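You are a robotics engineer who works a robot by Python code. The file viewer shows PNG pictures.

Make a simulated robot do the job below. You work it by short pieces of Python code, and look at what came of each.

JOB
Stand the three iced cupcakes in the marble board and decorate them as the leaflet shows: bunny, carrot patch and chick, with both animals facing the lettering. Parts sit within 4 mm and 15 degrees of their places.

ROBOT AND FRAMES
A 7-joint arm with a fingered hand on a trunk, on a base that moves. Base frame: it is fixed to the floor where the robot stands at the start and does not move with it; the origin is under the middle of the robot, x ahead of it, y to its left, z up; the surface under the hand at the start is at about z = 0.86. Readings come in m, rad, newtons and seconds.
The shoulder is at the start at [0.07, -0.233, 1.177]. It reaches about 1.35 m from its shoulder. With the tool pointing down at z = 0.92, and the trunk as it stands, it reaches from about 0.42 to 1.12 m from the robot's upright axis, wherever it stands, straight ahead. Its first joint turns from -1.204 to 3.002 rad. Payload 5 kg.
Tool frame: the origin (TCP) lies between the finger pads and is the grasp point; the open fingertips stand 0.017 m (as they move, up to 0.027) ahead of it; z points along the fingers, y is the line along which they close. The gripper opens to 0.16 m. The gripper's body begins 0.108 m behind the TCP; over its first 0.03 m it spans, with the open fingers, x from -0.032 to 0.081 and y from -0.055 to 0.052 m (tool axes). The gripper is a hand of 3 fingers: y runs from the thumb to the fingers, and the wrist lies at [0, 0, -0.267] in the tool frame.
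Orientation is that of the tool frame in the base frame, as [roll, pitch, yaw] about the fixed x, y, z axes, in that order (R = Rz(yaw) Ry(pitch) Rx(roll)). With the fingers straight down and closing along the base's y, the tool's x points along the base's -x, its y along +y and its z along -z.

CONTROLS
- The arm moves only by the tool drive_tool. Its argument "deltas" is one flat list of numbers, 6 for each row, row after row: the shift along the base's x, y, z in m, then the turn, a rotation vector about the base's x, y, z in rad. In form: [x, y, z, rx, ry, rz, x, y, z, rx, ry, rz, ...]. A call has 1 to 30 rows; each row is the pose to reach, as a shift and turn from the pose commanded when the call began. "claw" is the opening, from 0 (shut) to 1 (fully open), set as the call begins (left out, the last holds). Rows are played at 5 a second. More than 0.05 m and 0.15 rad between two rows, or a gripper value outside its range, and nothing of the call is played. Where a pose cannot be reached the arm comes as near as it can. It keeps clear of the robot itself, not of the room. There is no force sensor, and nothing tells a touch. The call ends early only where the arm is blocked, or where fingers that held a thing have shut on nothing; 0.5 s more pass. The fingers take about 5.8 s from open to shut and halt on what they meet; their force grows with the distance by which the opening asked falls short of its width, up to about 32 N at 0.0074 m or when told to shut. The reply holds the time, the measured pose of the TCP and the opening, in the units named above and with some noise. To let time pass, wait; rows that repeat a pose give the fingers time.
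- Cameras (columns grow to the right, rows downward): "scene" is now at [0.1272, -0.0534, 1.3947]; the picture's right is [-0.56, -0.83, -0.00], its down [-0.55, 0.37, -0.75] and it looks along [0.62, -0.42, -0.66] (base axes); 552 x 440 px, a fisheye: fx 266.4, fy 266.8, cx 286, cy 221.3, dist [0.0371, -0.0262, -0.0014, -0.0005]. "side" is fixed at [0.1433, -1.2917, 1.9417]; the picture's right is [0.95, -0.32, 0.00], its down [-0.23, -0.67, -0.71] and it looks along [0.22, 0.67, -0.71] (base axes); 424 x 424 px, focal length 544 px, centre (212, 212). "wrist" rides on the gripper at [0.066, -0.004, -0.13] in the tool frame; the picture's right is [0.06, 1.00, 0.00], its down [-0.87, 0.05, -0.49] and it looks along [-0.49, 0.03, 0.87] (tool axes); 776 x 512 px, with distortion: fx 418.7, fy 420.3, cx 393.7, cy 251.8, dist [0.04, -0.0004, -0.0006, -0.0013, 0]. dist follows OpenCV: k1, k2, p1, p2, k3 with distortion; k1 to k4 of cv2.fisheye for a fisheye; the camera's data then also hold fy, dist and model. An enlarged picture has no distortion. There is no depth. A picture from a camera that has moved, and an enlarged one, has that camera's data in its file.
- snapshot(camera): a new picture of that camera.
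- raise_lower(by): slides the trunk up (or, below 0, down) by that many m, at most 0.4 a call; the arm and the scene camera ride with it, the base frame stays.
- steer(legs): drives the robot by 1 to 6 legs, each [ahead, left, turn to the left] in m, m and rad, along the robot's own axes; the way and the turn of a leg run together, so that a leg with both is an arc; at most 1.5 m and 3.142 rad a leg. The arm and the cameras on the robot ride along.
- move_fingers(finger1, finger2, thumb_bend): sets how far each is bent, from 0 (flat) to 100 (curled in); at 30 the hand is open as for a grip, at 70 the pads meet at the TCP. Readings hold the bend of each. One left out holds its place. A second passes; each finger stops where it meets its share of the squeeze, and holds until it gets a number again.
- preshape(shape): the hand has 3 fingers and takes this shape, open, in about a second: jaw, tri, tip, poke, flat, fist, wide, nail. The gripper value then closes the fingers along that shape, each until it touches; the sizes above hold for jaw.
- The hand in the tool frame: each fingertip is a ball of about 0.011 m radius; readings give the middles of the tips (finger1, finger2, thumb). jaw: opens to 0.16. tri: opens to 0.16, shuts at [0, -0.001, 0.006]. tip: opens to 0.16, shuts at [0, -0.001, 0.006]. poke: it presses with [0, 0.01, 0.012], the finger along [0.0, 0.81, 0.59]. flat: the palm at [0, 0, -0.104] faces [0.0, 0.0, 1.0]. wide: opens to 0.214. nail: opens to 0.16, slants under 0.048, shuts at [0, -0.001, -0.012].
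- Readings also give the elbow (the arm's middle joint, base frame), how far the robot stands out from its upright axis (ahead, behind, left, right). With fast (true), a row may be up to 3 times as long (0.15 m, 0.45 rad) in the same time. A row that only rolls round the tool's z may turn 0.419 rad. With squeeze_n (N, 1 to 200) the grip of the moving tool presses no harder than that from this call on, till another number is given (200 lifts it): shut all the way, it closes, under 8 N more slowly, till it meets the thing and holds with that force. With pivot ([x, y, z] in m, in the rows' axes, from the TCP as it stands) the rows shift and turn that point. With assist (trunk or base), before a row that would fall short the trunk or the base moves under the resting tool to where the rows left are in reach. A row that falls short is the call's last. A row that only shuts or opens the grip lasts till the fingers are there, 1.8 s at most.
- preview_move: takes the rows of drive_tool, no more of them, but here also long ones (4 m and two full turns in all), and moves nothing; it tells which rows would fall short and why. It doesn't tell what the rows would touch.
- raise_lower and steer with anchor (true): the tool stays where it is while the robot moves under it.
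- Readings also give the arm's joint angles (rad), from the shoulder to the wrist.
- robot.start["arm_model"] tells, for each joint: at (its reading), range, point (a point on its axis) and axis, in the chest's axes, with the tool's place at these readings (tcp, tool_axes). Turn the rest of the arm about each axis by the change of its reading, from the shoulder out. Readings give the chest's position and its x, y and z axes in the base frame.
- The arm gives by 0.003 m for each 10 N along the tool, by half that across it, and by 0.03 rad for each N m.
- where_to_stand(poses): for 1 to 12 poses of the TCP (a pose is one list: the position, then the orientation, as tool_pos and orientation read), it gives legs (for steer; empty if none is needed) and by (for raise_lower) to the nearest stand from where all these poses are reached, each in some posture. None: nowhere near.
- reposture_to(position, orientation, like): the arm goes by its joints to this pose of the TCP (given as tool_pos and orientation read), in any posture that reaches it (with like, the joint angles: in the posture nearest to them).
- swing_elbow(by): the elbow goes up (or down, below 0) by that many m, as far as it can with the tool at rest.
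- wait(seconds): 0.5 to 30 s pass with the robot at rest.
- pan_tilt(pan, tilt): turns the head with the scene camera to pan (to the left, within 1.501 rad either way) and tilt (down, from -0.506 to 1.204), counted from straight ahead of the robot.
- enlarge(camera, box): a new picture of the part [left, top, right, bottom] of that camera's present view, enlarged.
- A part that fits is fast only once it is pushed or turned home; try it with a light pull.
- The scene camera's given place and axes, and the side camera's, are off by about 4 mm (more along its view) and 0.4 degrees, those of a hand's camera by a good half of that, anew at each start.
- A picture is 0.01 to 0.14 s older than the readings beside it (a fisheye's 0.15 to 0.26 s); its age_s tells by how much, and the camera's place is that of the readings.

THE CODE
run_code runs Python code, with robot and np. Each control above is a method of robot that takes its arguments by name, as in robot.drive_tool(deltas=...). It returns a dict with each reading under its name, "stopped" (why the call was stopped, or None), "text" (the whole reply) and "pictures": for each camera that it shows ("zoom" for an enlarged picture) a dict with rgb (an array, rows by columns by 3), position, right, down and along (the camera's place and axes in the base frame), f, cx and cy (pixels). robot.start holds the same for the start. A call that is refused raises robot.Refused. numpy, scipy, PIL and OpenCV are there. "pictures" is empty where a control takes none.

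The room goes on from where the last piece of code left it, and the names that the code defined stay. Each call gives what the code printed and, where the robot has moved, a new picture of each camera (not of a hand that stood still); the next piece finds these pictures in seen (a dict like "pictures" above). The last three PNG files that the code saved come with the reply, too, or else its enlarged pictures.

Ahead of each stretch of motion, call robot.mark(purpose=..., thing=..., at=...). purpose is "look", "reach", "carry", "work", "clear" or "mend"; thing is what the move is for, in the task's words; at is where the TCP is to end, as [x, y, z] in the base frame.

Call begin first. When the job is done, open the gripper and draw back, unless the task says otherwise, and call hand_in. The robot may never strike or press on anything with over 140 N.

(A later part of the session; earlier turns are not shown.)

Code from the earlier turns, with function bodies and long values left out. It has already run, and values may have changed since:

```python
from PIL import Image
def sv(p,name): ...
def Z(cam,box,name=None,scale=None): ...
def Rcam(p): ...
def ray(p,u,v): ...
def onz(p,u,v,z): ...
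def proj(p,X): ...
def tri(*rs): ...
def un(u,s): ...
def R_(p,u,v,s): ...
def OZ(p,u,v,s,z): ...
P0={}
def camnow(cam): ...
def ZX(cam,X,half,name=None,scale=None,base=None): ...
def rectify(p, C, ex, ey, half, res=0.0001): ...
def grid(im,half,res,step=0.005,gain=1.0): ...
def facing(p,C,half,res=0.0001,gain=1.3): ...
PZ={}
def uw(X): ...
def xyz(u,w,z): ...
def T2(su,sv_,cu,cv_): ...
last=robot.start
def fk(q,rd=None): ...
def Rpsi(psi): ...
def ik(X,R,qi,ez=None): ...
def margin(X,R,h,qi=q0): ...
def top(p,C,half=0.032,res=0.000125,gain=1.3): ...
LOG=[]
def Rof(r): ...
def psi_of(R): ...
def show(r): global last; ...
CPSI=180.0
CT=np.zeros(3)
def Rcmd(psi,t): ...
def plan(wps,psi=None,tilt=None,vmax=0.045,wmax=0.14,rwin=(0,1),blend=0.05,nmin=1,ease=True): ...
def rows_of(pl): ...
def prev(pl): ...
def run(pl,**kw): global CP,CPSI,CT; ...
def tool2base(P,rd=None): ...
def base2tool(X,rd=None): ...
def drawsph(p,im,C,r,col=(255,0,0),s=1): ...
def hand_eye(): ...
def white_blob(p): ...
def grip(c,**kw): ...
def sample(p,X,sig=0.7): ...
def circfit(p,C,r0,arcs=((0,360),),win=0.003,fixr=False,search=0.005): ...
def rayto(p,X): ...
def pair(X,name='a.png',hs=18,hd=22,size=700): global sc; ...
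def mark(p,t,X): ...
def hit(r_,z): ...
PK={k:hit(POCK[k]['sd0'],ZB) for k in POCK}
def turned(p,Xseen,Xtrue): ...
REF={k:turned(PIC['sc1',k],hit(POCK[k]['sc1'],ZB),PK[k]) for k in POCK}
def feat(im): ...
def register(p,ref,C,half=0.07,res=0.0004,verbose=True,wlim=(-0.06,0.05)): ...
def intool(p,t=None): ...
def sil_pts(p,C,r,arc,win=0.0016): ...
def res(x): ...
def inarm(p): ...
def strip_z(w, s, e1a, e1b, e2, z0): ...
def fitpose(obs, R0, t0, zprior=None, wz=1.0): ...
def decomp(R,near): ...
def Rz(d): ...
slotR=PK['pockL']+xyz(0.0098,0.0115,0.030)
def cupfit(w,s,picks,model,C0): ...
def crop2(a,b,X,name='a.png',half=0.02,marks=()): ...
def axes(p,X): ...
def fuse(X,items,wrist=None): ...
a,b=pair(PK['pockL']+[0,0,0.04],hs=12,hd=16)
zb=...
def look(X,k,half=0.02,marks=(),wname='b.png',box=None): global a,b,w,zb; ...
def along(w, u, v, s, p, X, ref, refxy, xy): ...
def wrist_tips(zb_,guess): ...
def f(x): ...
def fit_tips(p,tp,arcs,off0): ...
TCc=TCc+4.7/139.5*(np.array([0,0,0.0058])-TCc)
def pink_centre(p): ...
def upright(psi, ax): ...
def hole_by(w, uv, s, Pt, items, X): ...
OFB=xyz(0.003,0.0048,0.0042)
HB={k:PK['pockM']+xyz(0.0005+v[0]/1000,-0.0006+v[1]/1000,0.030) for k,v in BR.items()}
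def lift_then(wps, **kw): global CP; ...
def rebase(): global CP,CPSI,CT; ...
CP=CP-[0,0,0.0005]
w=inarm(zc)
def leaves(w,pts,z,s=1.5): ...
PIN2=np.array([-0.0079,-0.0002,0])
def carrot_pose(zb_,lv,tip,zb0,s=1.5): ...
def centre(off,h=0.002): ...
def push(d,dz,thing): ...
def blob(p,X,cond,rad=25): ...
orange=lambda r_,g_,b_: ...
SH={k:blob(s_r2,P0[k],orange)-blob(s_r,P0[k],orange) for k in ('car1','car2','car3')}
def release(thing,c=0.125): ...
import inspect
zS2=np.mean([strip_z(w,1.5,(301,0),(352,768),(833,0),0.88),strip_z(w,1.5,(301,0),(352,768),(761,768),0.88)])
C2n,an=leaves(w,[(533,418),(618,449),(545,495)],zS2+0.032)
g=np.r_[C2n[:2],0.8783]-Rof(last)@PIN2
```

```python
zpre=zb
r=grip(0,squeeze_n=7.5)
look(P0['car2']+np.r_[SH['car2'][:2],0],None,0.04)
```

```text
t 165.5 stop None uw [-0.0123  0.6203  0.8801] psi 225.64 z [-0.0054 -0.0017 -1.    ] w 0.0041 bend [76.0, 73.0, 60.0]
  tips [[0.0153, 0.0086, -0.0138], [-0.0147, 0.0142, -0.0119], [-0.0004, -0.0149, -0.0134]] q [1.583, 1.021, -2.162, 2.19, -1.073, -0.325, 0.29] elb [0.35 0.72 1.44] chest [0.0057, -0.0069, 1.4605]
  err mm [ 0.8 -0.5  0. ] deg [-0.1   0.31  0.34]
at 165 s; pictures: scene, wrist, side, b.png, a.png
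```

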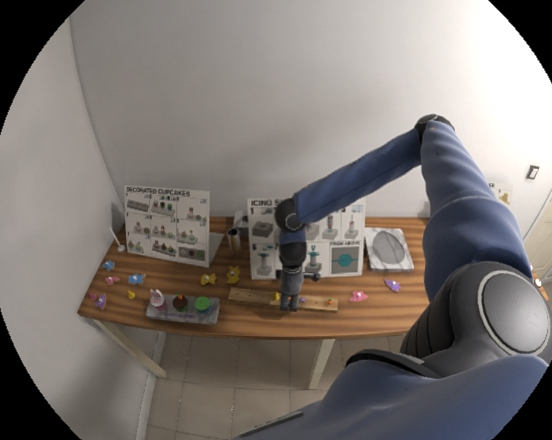

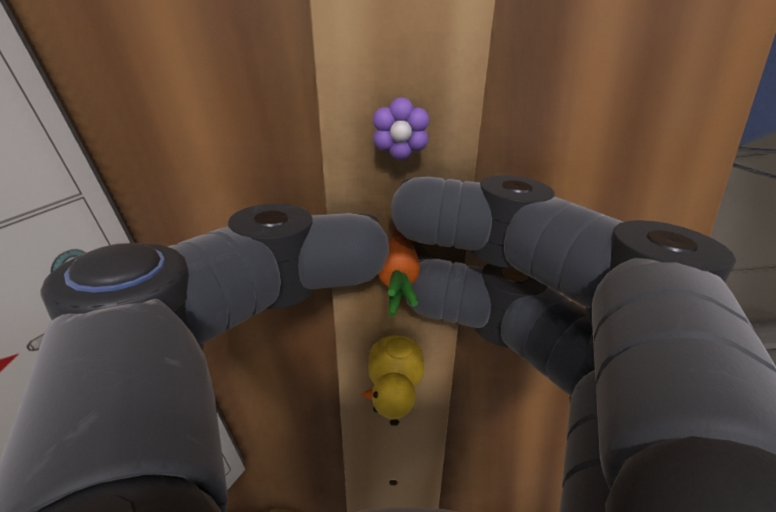

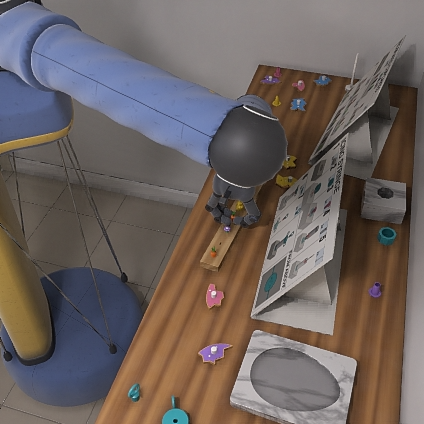

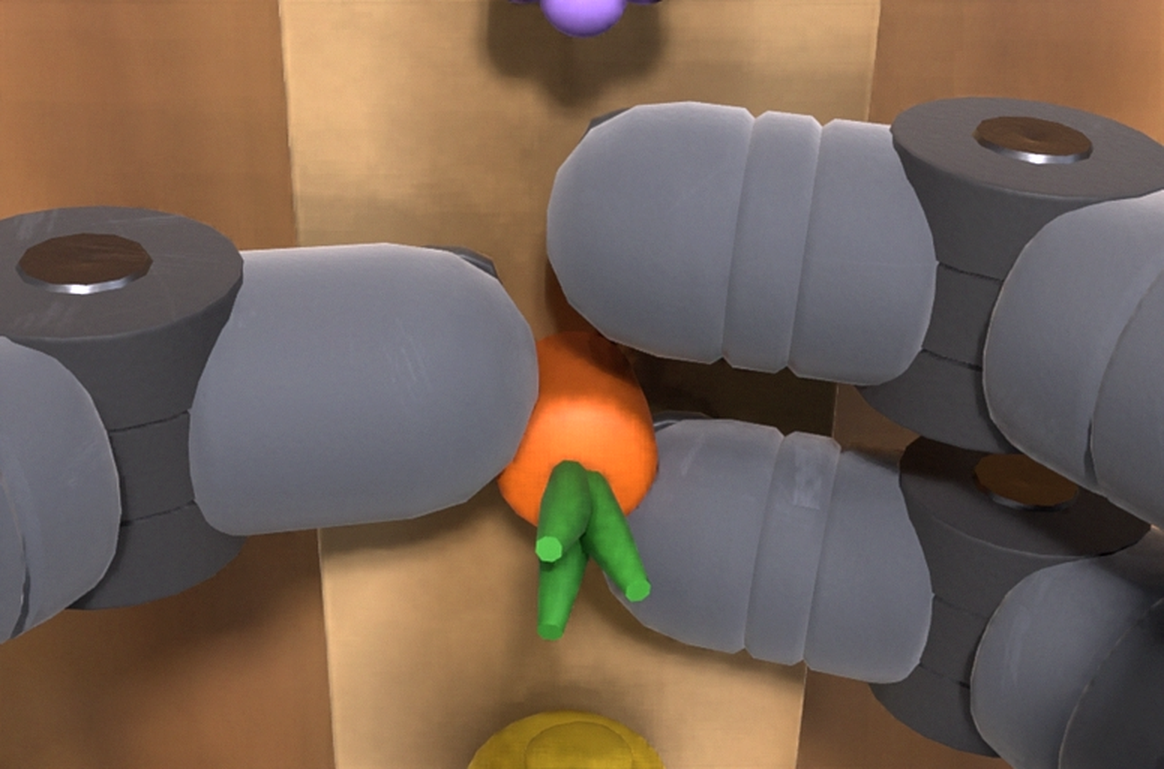

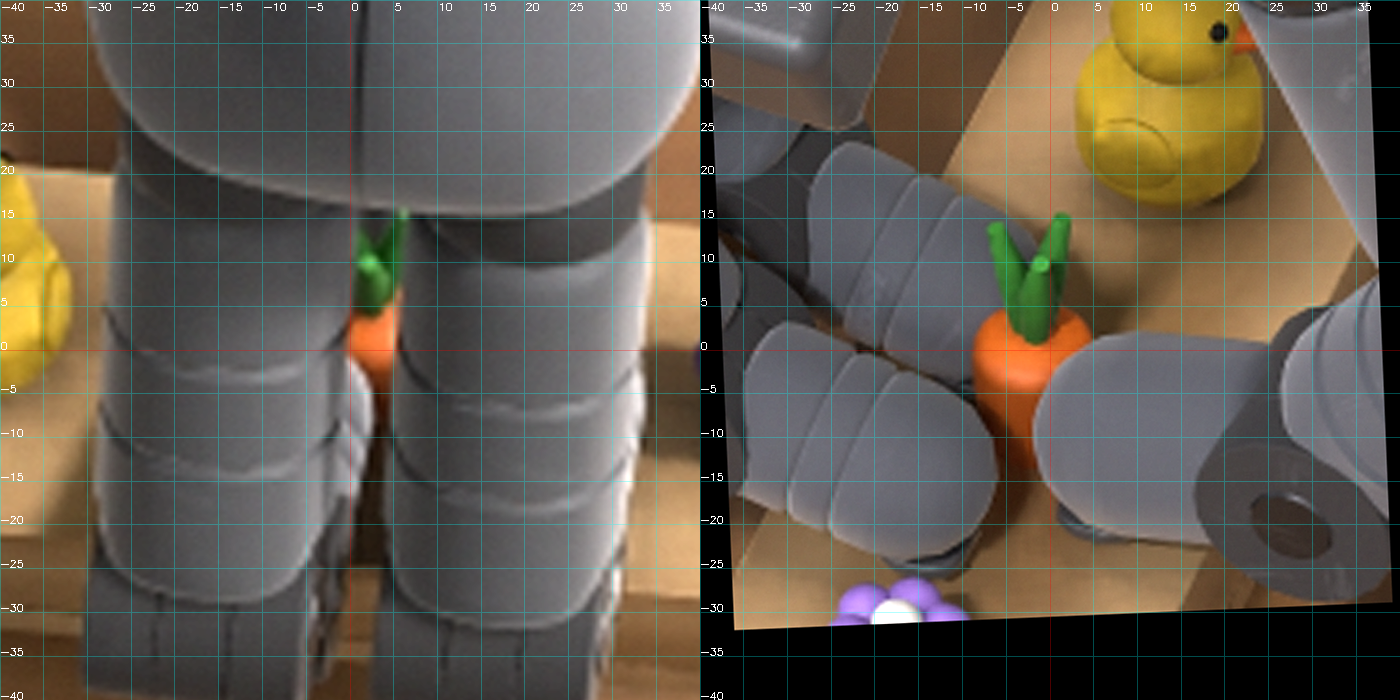

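```python
mark('carry','second carrot',HB['FL']-OFB+[0,0,0.005])
b0=CP.copy()
r=run([(b0+[0,0,d],CPSI,CT) for d in (0.002,0.0045,0.007,0.010,0.013,0.017)])
look(P0['car2']+np.r_[SH['car2'][:2],0],None,0.04)
```

```text
t 167.1 stop None uw [-0.0127  0.6214  0.8984] psi 225.70 z [-0.0052 -0.0007 -1.    ] w 0.0038 bend [76.0, 73.0, 60.0]
  tips [[0.0153, 0.0086, -0.0138], [-0.0147, 0.0142, -0.0119], [0.0006, -0.0142, -0.0143]] q [1.606, 1.03, -2.15, 2.211, -1.101, -0.307, 0.305] elb [0.35 0.71 1.45] chest [0.0053, -0.007, 1.4605]
  err mm [0.4 0.6 1.3] deg [-0.04  0.3   0.4 ]
at 167 s; pictures: scene, wrist, side, b.png, a.png
```

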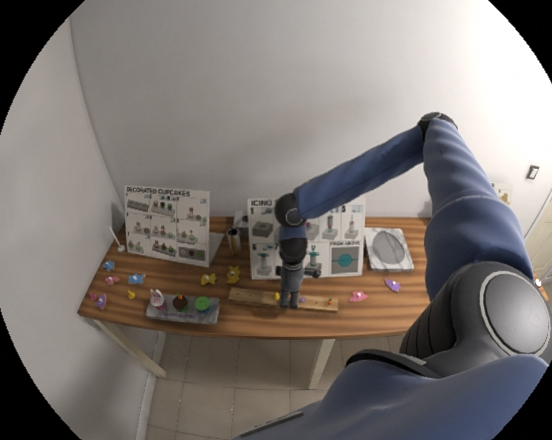

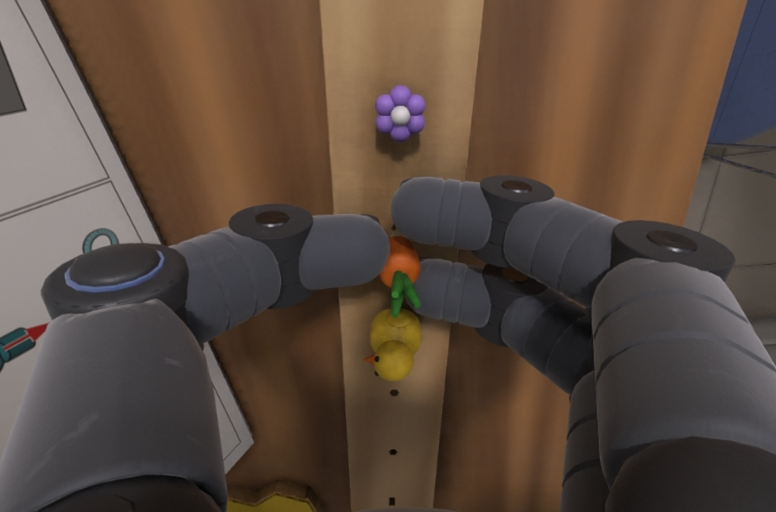

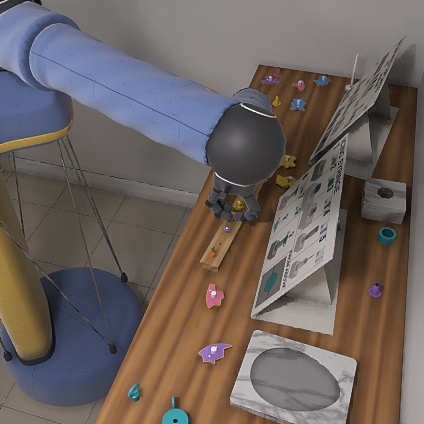

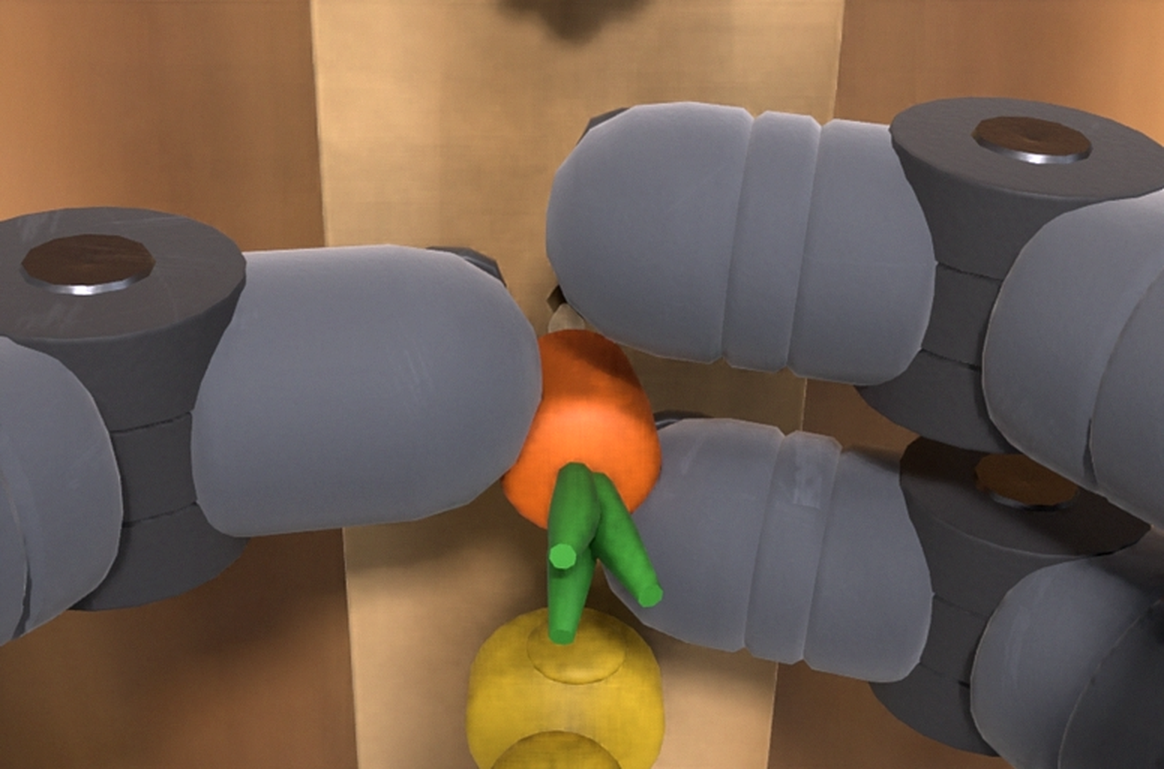

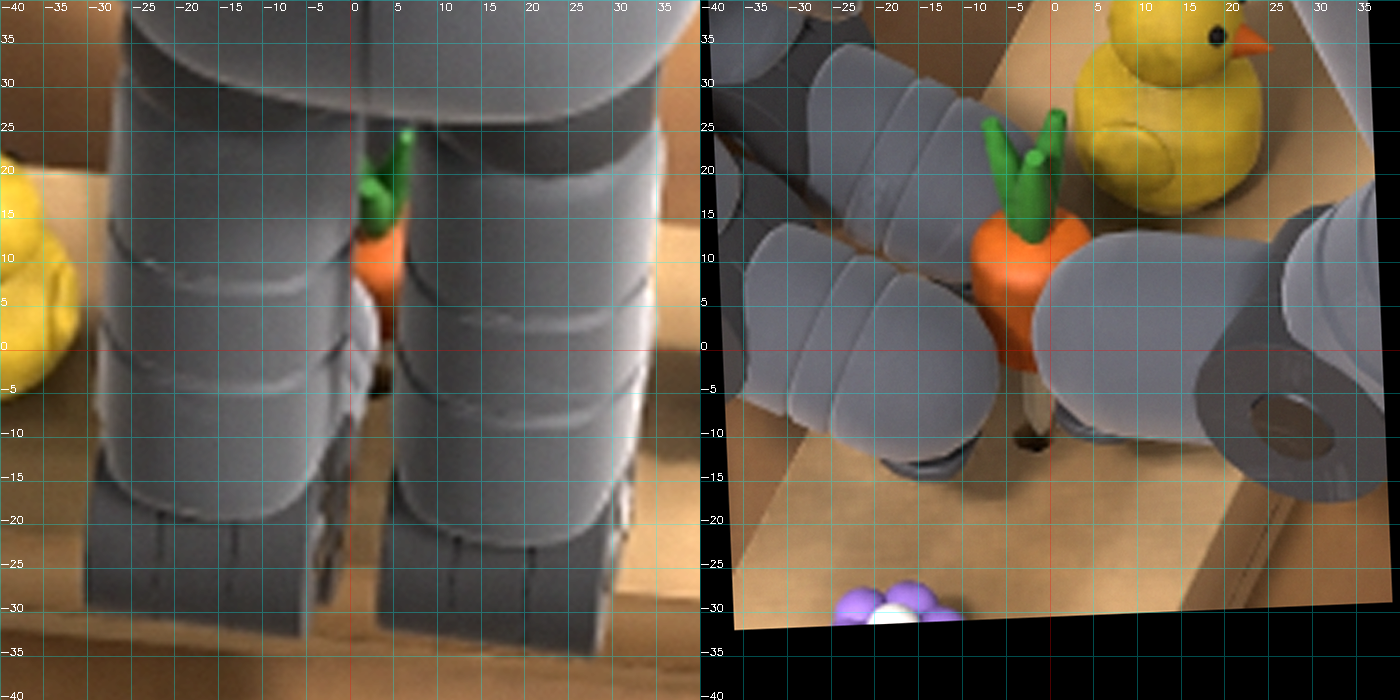

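```python
zb0=0.002
Ctip,ax,an=carrot_pose(zb,[(562,556),(650,594),(562,635)],(566,319),zb0)
ps=235.3-36
print('leaf at place',an+ps-235.3)
tl=upright(ps,ax);Rt=Rcmd(ps,tl);hov=HB['FR']-OFB+[0,0,0.006]-Rt@Ctip
print(uw(hov),np.degrees(tl),uw(OFB))
mark('carry','second carrot',hov-[0,0,0.02])
pl=plan([CP+[0,0,0.07],hov+[0,0,0.05],hov],psi=ps,tilt=tl,rwin=(0.1,0.8),vmax=0.04,blend=0.025)
for p_ in pl: print(np.round(uw(p_[0]),3),round(p_[1]))
prev(pl)
```

```text
tip [-0.0076  0.      0.0155] lean [-0.2831  2.197 ] leaf from tool x 34.5
leaf at place -1.533129721476314
[-0.3787  0.5689  0.9302] [ 2.1676  0.4591 -0.    ] [0.003  0.0048 0.0042]
[-0.013  0.621  0.905] 225
[-0.013  0.621  0.923] 225
[-0.014  0.621  0.95 ] 225
[-0.04   0.617  0.968] 222
[-0.076  0.612  0.969] 219
[-0.113  0.607  0.971] 216
[-0.149  0.601  0.972] 213
[-0.186  0.596  0.973] 210
[-0.222  0.591  0.975] 208
[-0.259  0.586  0.976] 205
[-0.295  0.581  0.977] 202
[-0.332  0.576  0.979] 199
[-0.366  0.571  0.978] 199
[-0.379  0.569  0.956] 199
[-0.379  0.569  0.938] 199
[-0.379  0.569  0.93 ] 199
16 rows; every row is in reach
fingertips at the last pose, as now bent (base frame): [[0.666, -0.011, 0.945], [0.693, 0.005, 0.943], [0.688, -0.026, 0.944]]
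at 167 s; pictures: scene, wrist, side
```

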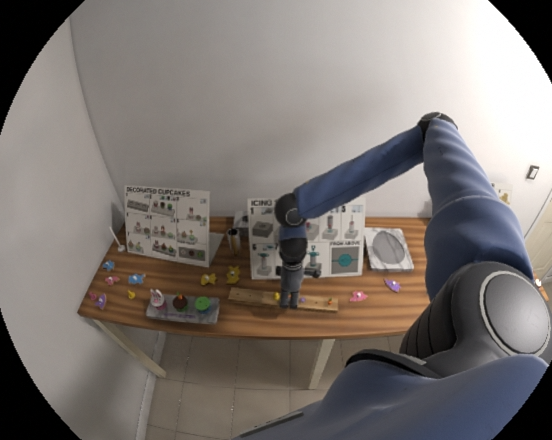

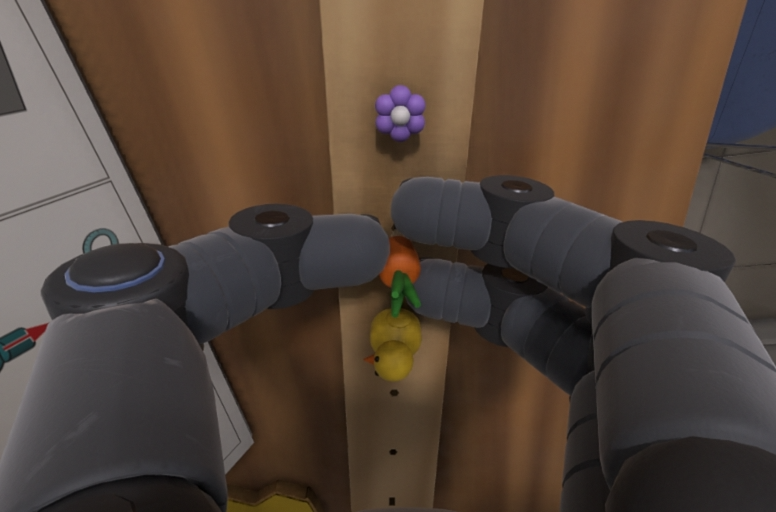

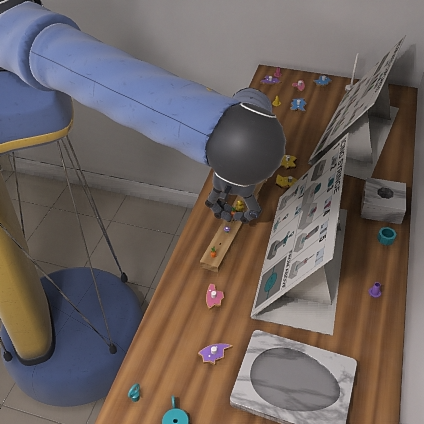

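```python
r=run(pl)
look(HB['FR'],'pockM',0.04)
```

```text
t 170.7 stop None uw [-0.377   0.5682  0.9305] psi 199.51 z [-0.029  -0.0266 -0.9992] w 0.0035 bend [76.0, 73.0, 60.0]
  tips [[0.0151, 0.0079, -0.0141], [-0.0147, 0.0142, -0.0119], [0.0006, -0.0142, -0.0143]] q [1.573, 0.387, -1.95, 1.824, -1.166, -0.084, 1.073] elb [-0.    0.73  1.45] chest [0.0084, -0.004, 1.4629]
  err mm [ 1.7 -0.6  0.3] deg [0.09 0.15 0.22]
  reg n 70 shift [-1.91  1.51] mad [0.05 0.03]
at 171 s; pictures: scene, wrist, side, b.png, a.png
```

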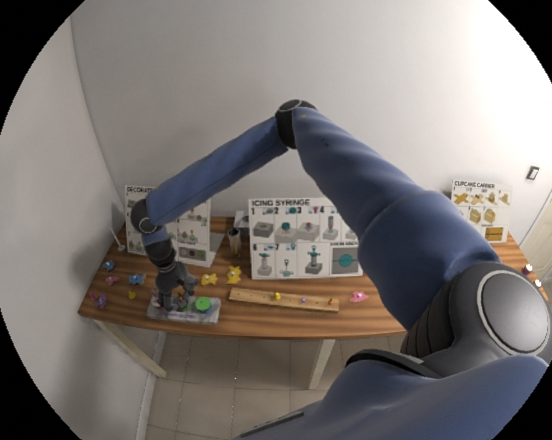

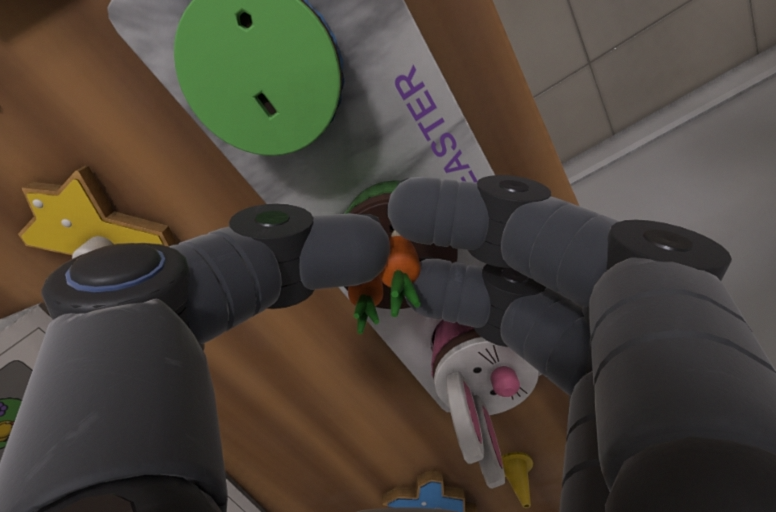

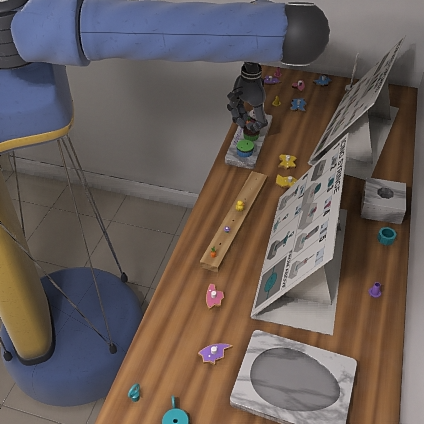

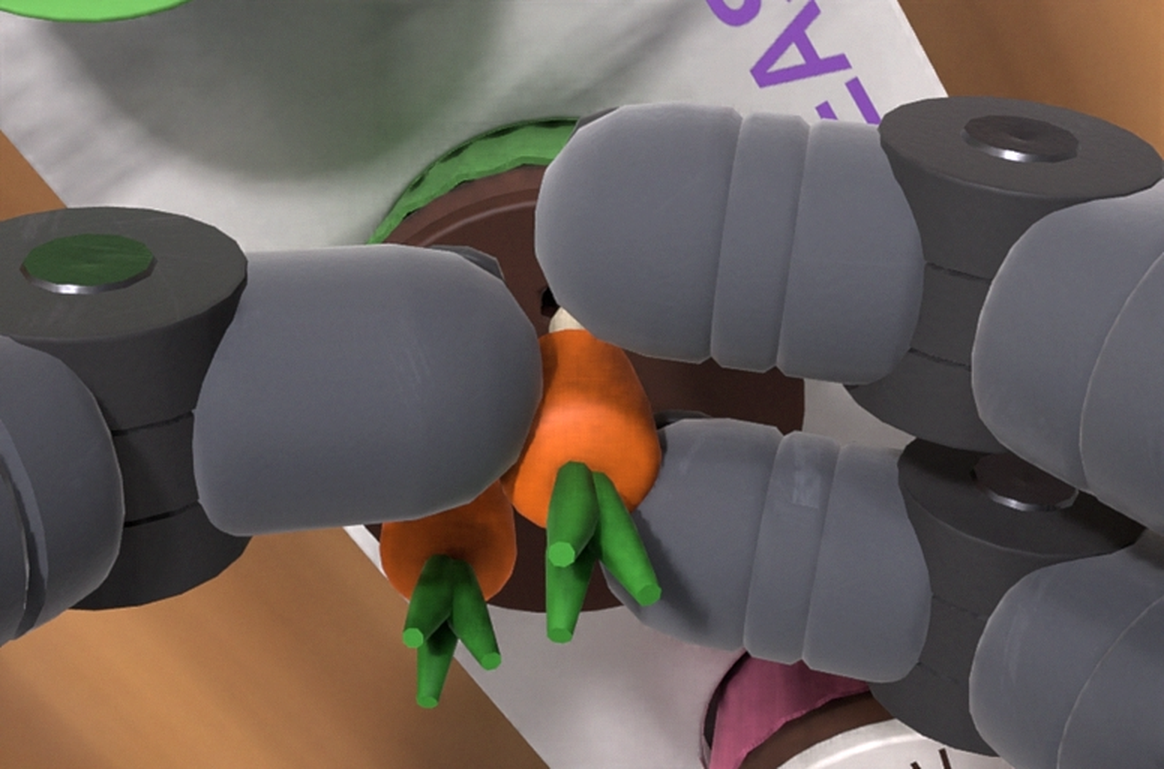

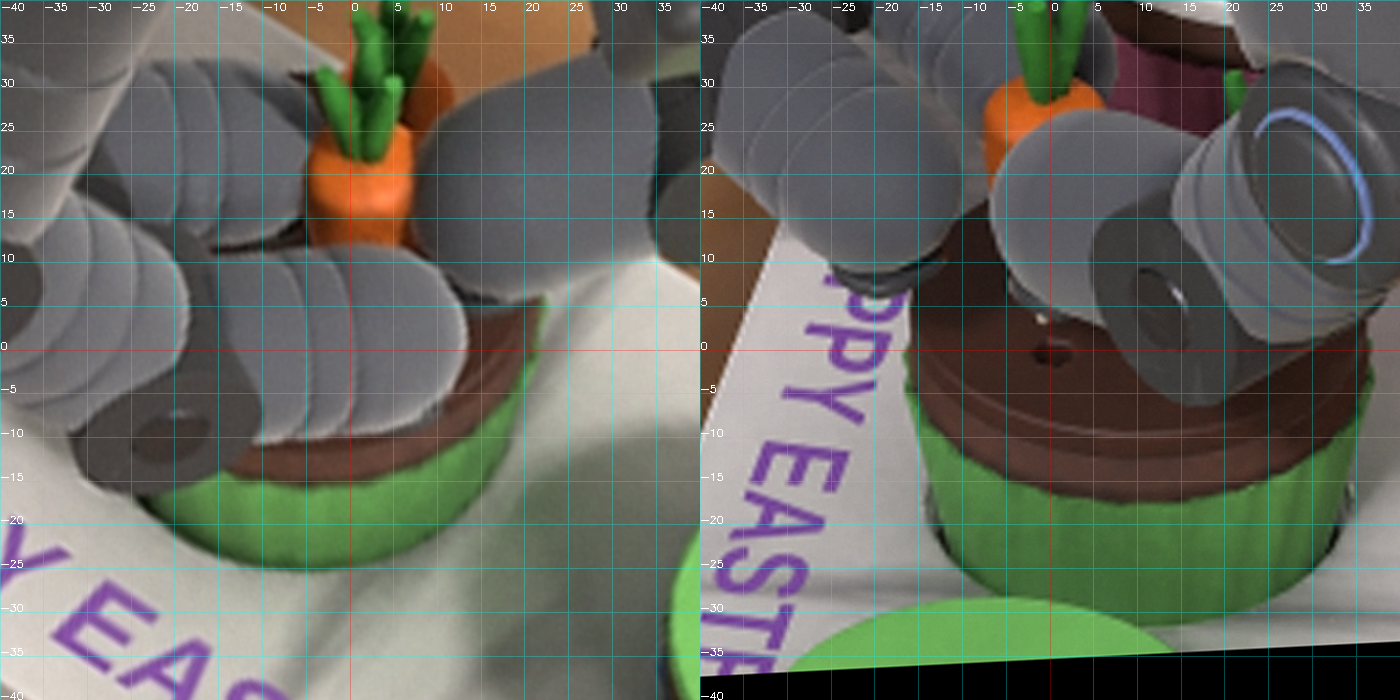

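```python
zz=Z('wrist',[375,207,415,247]);Image.fromarray(np.clip(zz['rgb']*2.5,0,255).astype(np.uint8)).resize((700,700),Image.LANCZOS).save('c.png')
tipw=CP+Rof(last)@Ctip; Hw=OZ(w,561,301,1.5,tipw[2]-0.006);print(uw(tipw-Hw)*1000)
off=fuse(HB['FR'],[(a,(1.1,0),(1,0)),(b,(-0.6,4.3),(1,0.5))],(w,Hw,tipw-Hw,1))
cB,anB=leaves(w,[(413,637),(490,660),(427,701)],Hw[2]+0.032);print(uw(cB-Hw),uw(HB['B']-HB['FR']),anB)
```

```text
[ 0.718  -0.7622  6.    ]
  offset [ 1.2937 -0.4985  6.5212] res [-0.4   0.   -0.14  0.12  0.5  -0.11]
[-0.0117  0.0217  0.032 ] [-0.0124  0.0215  0.    ] 5.425630390570085
at 171 s; pictures: c.png
```

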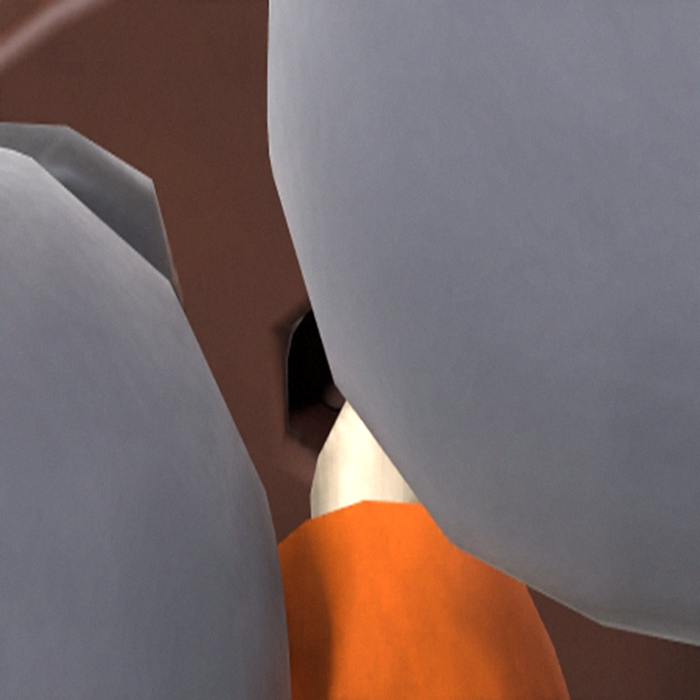

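```python
off=xyz(0.0010,-0.0006,0.0063)
r=centre(off)
look(HB['FR'],'pockM',0.03)
```

```text
t 171.3 stop None uw [-0.3781  0.57    0.9257] psi 199.51 z [-0.029  -0.0266 -0.9992] w 0.0035 bend [76.0, 73.0, 60.0]
  tips [[0.0151, 0.0079, -0.0141], [-0.0147, 0.0142, -0.0119], [0.0006, -0.0142, -0.0143]] q [1.567, 0.386, -1.951, 1.817, -1.162, -0.087, 1.068] elb [-0.    0.73  1.45] chest [0.0085, -0.004, 1.4629]
  err mm [ 1.6  0.6 -0.2] deg [0.09 0.15 0.22]
  reg n 67 shift [-1.77  1.8 ] mad [0.07 0.03]
at 171 s; pictures: scene, wrist, side, b.png, a.png
```

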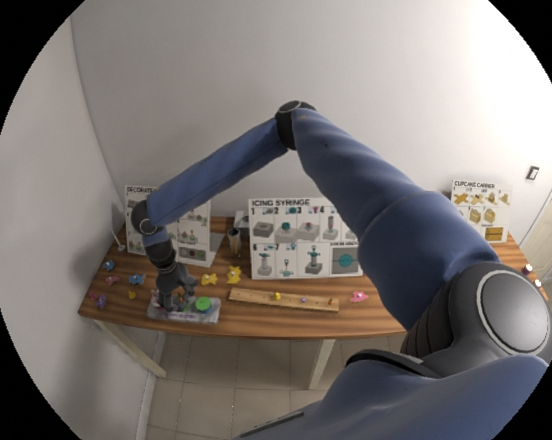

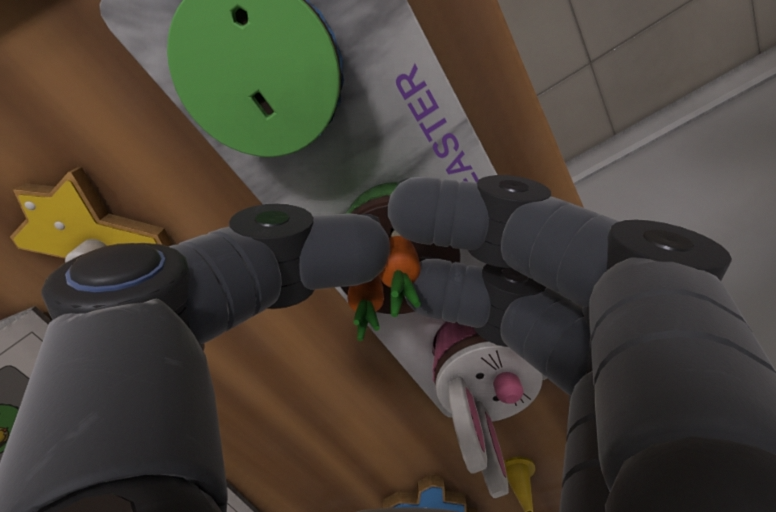

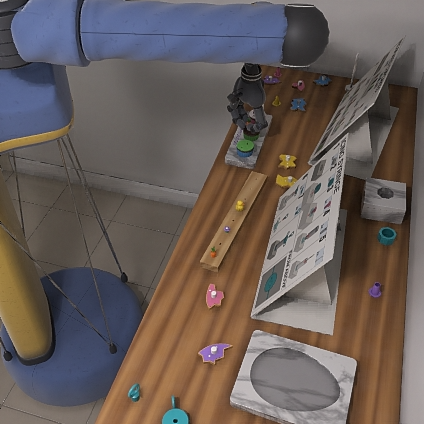

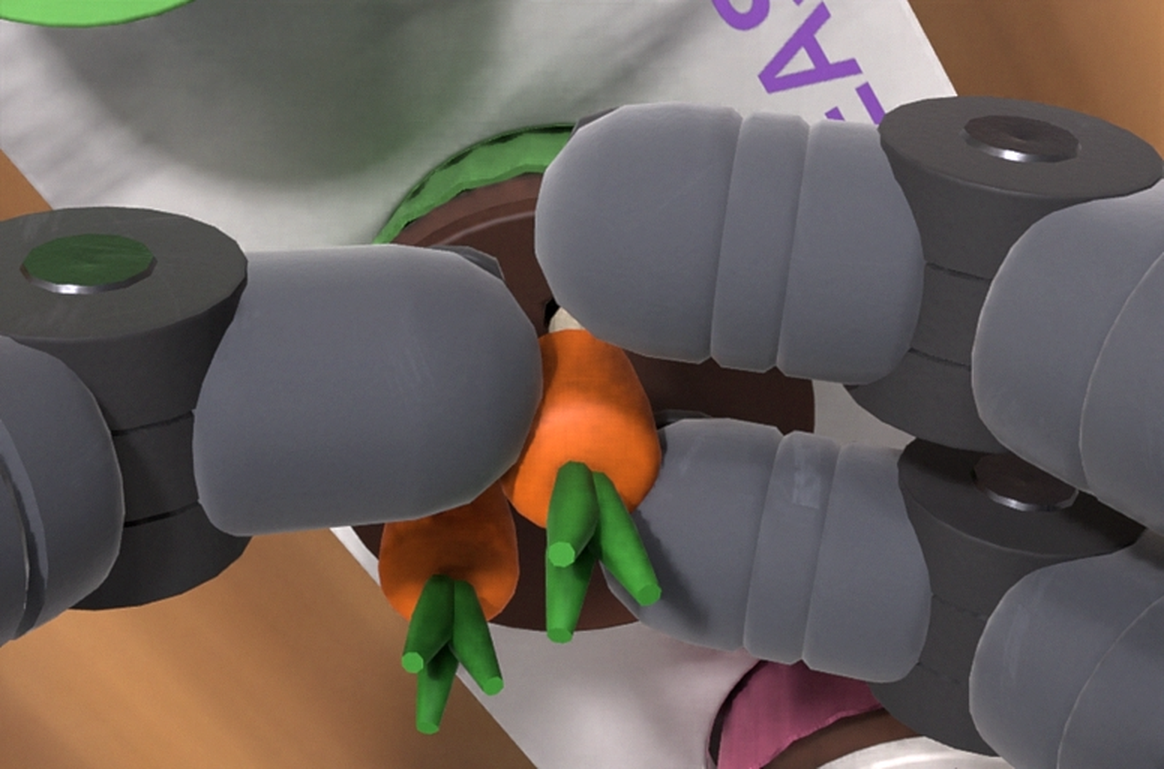

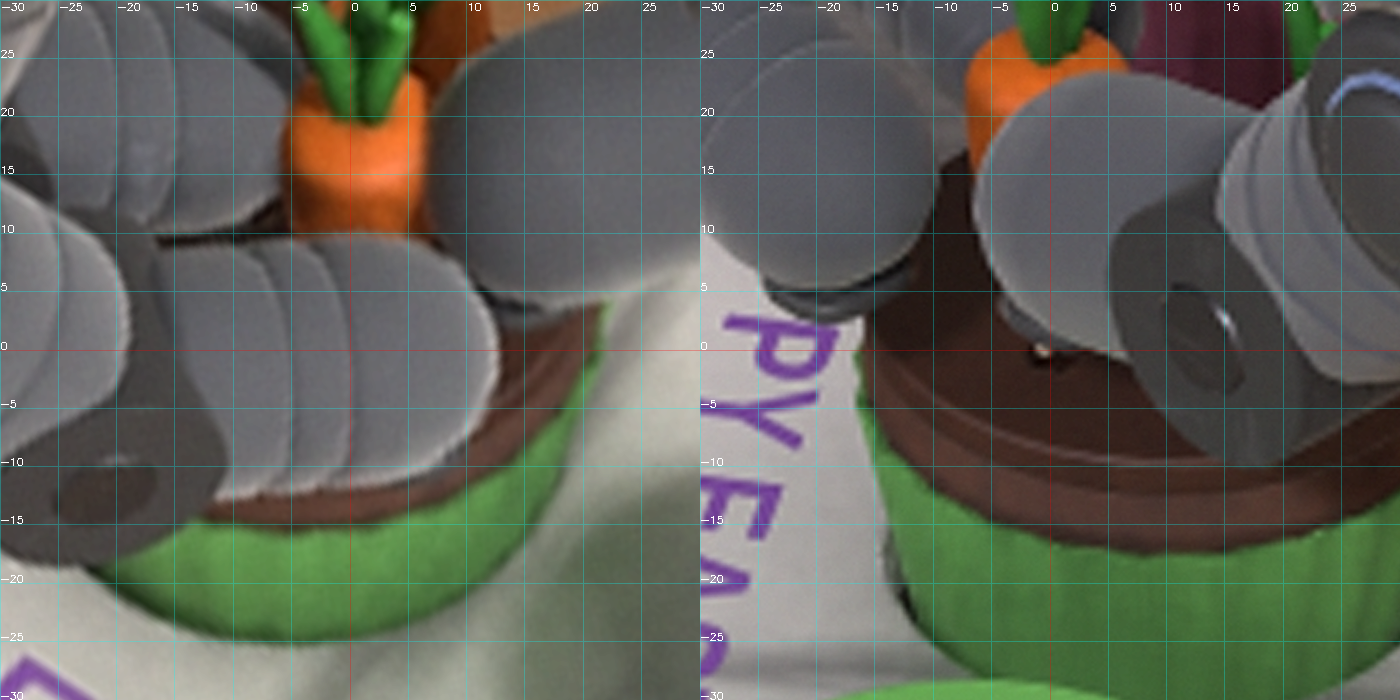

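```python
r=push(xyz(-0.0001,0.0001,0),0.016,'second carrot')
look(HB['FR'],'pockM',0.03)
```

```text
t 173.0 stop None uw [-0.378   0.5691  0.9102] psi 199.51 z [-0.029  -0.0266 -0.9992] w 0.0035 bend [76.0, 73.0, 60.0]
  tips [[0.0151, 0.0079, -0.0141], [-0.0147, 0.0142, -0.0119], [0.0006, -0.0142, -0.0143]] q [1.548, 0.379, -1.967, 1.799, -1.143, -0.105, 1.056] elb [-0.01  0.73  1.44] chest [0.0069, -0.0054, 1.4658]
  err mm [ 1.8 -0.4  0.3] deg [0.09 0.15 0.22]
  reg n 40 shift [-1.66  1.71] mad [0.01 0.02]
at 173 s; pictures: scene, wrist, side, b.png, a.png
```

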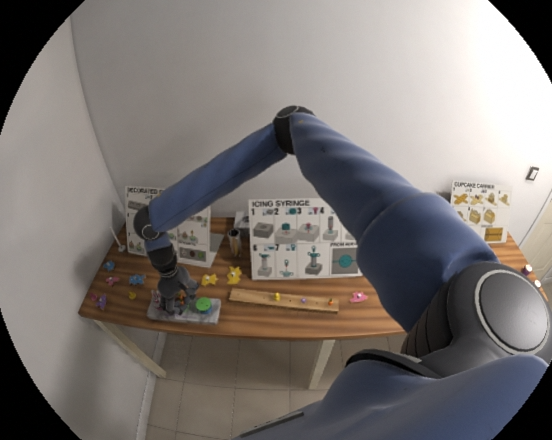

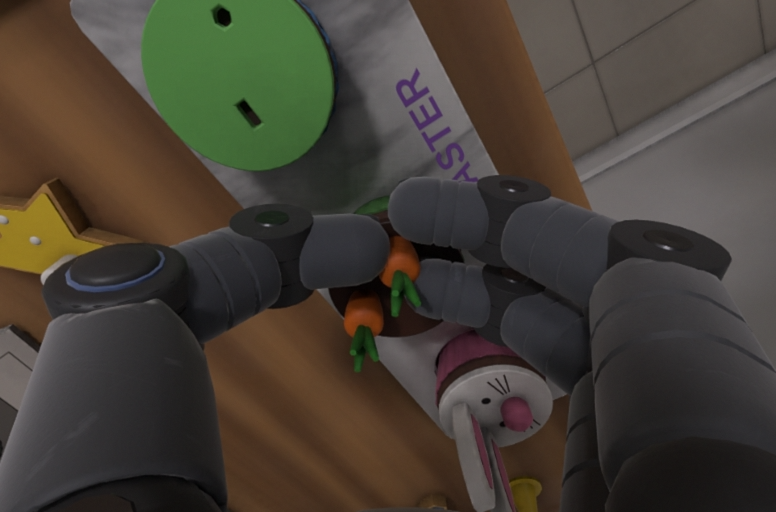

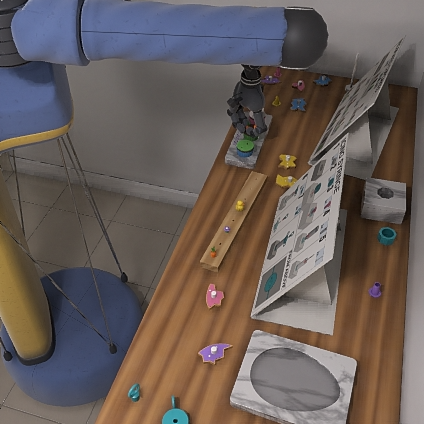

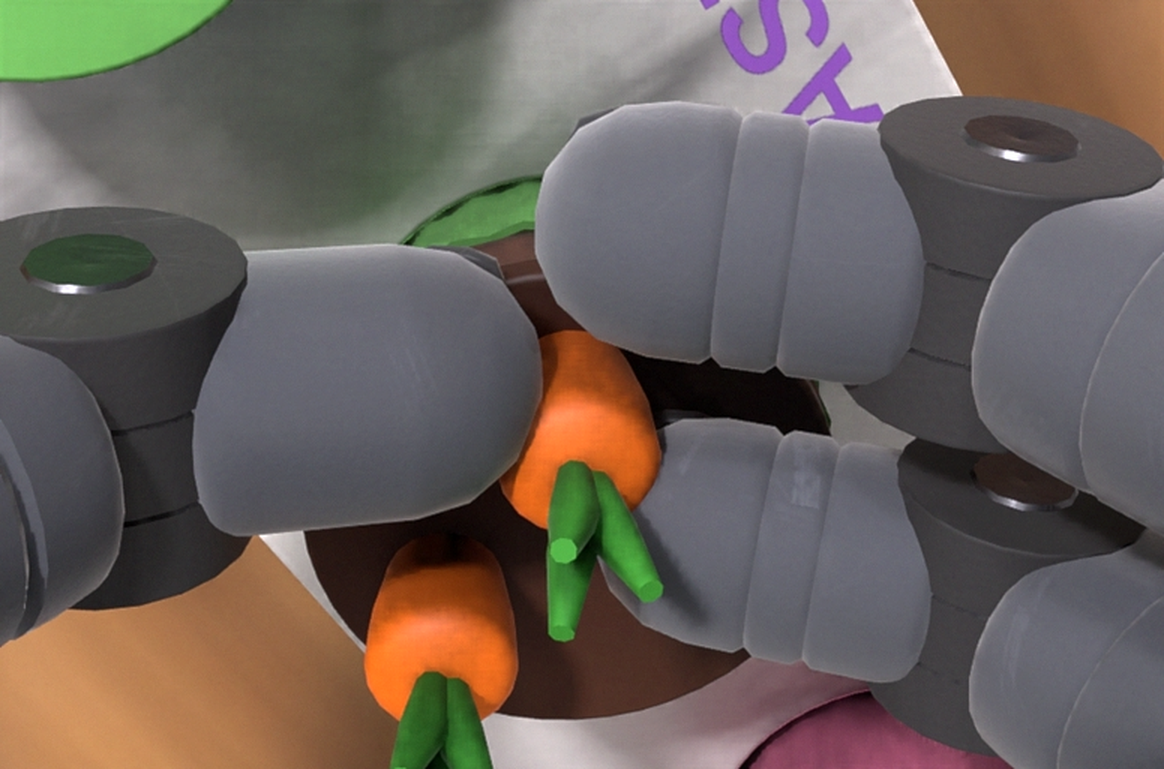

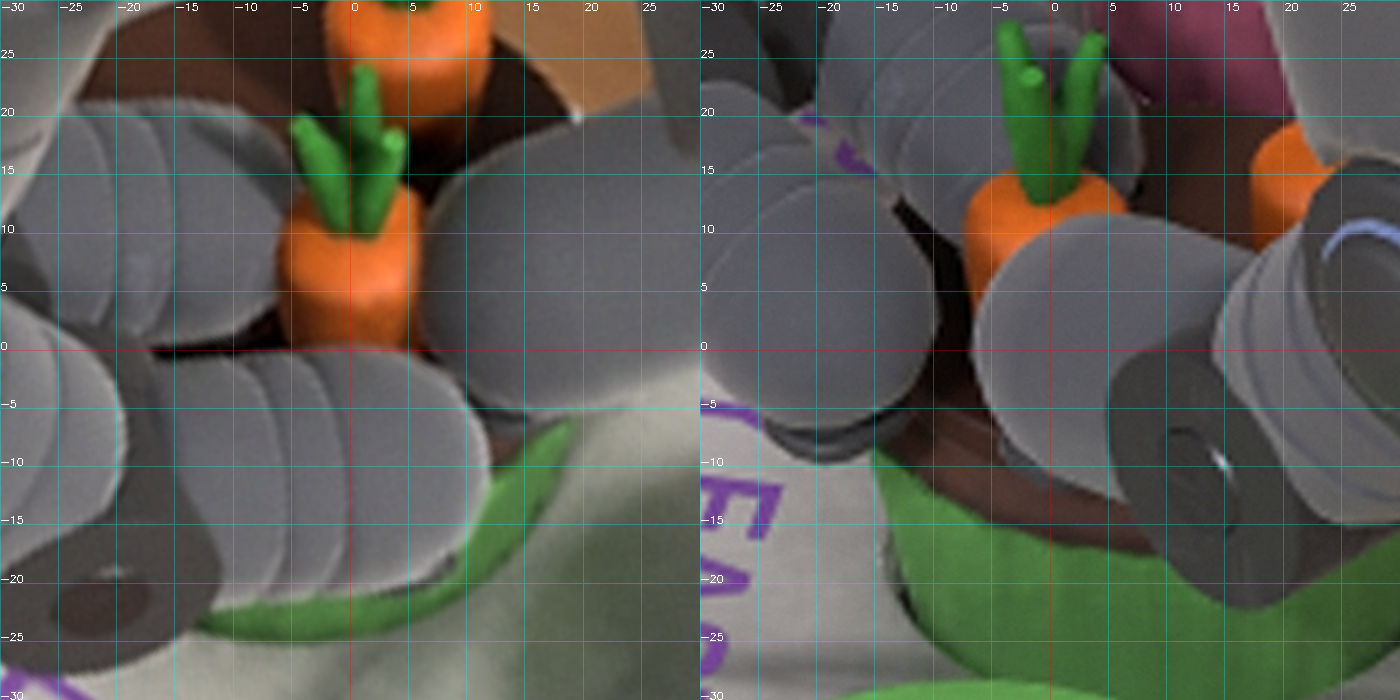

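```python
r=release('second carrot')
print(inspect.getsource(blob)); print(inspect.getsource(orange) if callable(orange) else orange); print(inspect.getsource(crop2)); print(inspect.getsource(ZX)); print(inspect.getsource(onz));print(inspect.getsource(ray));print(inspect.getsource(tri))
print(PZ.keys() if isinstance(PZ,dict) else PZ, REF.keys())
```

```text
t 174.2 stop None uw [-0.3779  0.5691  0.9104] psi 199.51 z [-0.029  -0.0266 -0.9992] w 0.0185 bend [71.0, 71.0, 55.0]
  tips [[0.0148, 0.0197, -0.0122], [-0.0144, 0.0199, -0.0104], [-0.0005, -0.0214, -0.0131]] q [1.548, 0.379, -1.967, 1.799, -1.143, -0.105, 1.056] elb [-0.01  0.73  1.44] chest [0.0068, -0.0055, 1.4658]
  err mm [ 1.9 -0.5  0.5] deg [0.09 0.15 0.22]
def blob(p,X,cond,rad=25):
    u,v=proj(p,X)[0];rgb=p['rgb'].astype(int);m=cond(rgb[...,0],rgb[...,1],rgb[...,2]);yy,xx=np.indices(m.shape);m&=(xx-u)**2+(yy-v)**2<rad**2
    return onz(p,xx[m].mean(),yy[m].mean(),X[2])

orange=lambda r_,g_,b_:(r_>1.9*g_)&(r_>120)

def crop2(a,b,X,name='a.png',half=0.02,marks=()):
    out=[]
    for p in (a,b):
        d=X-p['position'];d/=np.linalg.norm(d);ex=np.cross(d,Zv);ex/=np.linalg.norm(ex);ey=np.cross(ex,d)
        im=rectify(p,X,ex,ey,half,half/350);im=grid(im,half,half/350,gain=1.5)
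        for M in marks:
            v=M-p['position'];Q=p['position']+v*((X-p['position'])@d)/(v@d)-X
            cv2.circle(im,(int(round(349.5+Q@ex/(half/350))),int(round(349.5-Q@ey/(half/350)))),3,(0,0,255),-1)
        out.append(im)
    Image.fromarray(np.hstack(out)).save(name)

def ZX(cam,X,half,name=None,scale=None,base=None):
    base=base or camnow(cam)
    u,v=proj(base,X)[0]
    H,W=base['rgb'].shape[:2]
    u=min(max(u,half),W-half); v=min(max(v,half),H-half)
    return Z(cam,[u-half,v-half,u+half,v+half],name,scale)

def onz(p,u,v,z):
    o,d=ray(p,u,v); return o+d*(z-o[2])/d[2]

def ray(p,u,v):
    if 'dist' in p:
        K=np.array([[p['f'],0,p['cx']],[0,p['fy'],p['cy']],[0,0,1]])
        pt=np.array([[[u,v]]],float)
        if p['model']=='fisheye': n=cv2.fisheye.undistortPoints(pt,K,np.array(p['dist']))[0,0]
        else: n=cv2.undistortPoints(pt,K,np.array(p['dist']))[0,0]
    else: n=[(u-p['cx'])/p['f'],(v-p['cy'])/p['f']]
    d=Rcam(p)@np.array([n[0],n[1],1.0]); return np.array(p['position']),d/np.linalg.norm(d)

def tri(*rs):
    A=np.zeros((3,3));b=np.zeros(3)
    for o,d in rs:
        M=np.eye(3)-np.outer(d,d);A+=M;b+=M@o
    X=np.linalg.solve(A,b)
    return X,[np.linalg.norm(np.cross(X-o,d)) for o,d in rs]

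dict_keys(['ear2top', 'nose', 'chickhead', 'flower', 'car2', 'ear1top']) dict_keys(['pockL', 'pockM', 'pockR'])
at 174 s; pictures: scene, wrist, side
```

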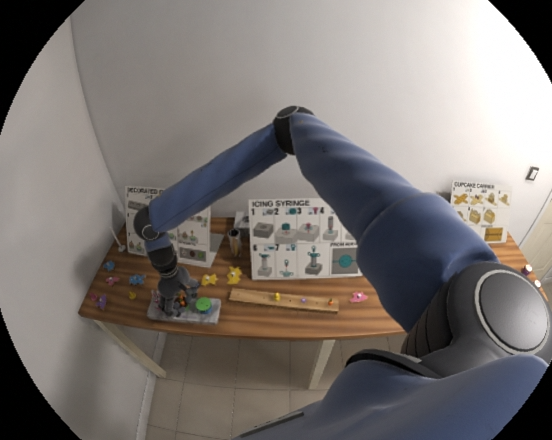

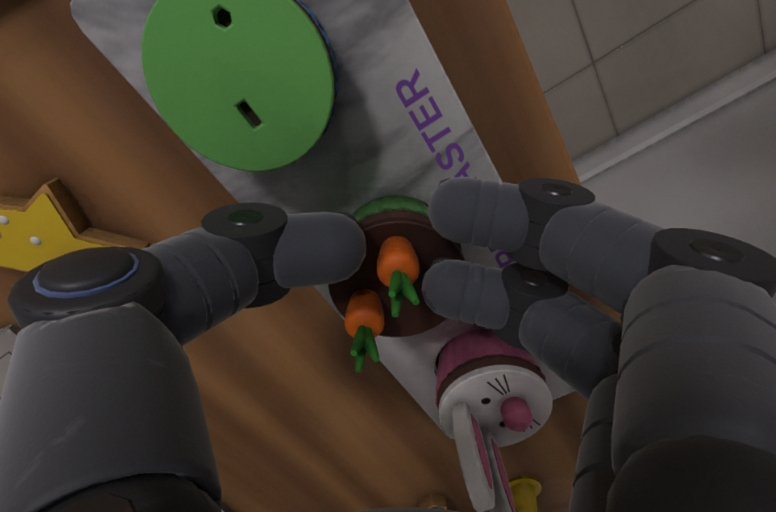

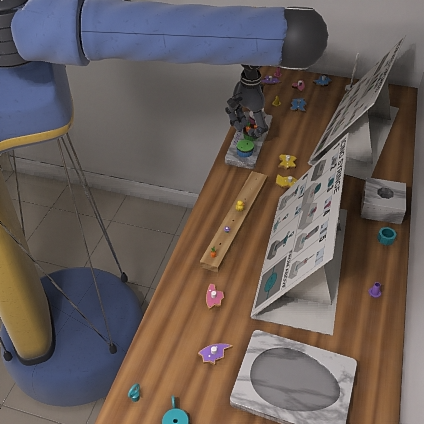

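```python
wf=intool(seen['wrist'],TCc)
def onx(p,u,v,x):
    o,d=ray(p,u,v);return o+d*(x-o[0])/d[0]
for nm_,(u,v),x_ in [('f1 dist open',(556,190),0.027),('f1 mid open',(715,250),0.028),('f1 mid outer open',(776,262),0.027),('f1 dist shut',(513,188),0.027),('f1 mid shut',(665,240),0.028),('f1 mid outer shut',(729,255),0.027),('th dist open',(244,216),0.0145),('th mid open',(86,269),0.0185),('th mid outer open',(10,295),0.016),('th mid outer shut',(44,290),0.016)]:
    print(nm_,onx(wf,u,v,x_))
X=PK['pockL']+xyz(0.03,0,0.045)
a,b=pair(X,name=None,hs=22,hd=28);a=register(a,REF['pockM'],PK['pockM']);crop2(a,b,X,half=0.06,name='c.png')
X3=P0['car3']+SH['car3']+xyz(0.0026,-0.0005,0)
a,b=pair(X3,name=None,hs=12,hd=14);crop2(a,b,X3,half=0.02)
print(uw(PK['pockL']-HB['FL']),uw(slotR-HB['FL']) if np.shape(slotR)==(3,) else slotR)
```

```text
f1 dist open [ 0.027   0.0407 -0.0225]
f1 mid open [ 0.028   0.0609 -0.055 ]
f1 mid outer open [ 0.027   0.0718 -0.0568]
f1 dist shut [ 0.027   0.029  -0.0228]
f1 mid shut [ 0.028   0.053  -0.0517]
f1 mid outer shut [ 0.027   0.0642 -0.0549]
th dist open [ 0.0145 -0.0434 -0.0234]
th mid open [ 0.0185 -0.0615 -0.0591]
th mid outer open [ 0.016  -0.0715 -0.0649]
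th mid outer shut [ 0.016  -0.0671 -0.063 ]
  reg n 27 shift [-1.6   1.73] mad [0.02 0.02]
[-0.0728  0.008  -0.03  ] [-0.063   0.0195  0.    ]
at 174 s; pictures: c.png, a.png
```

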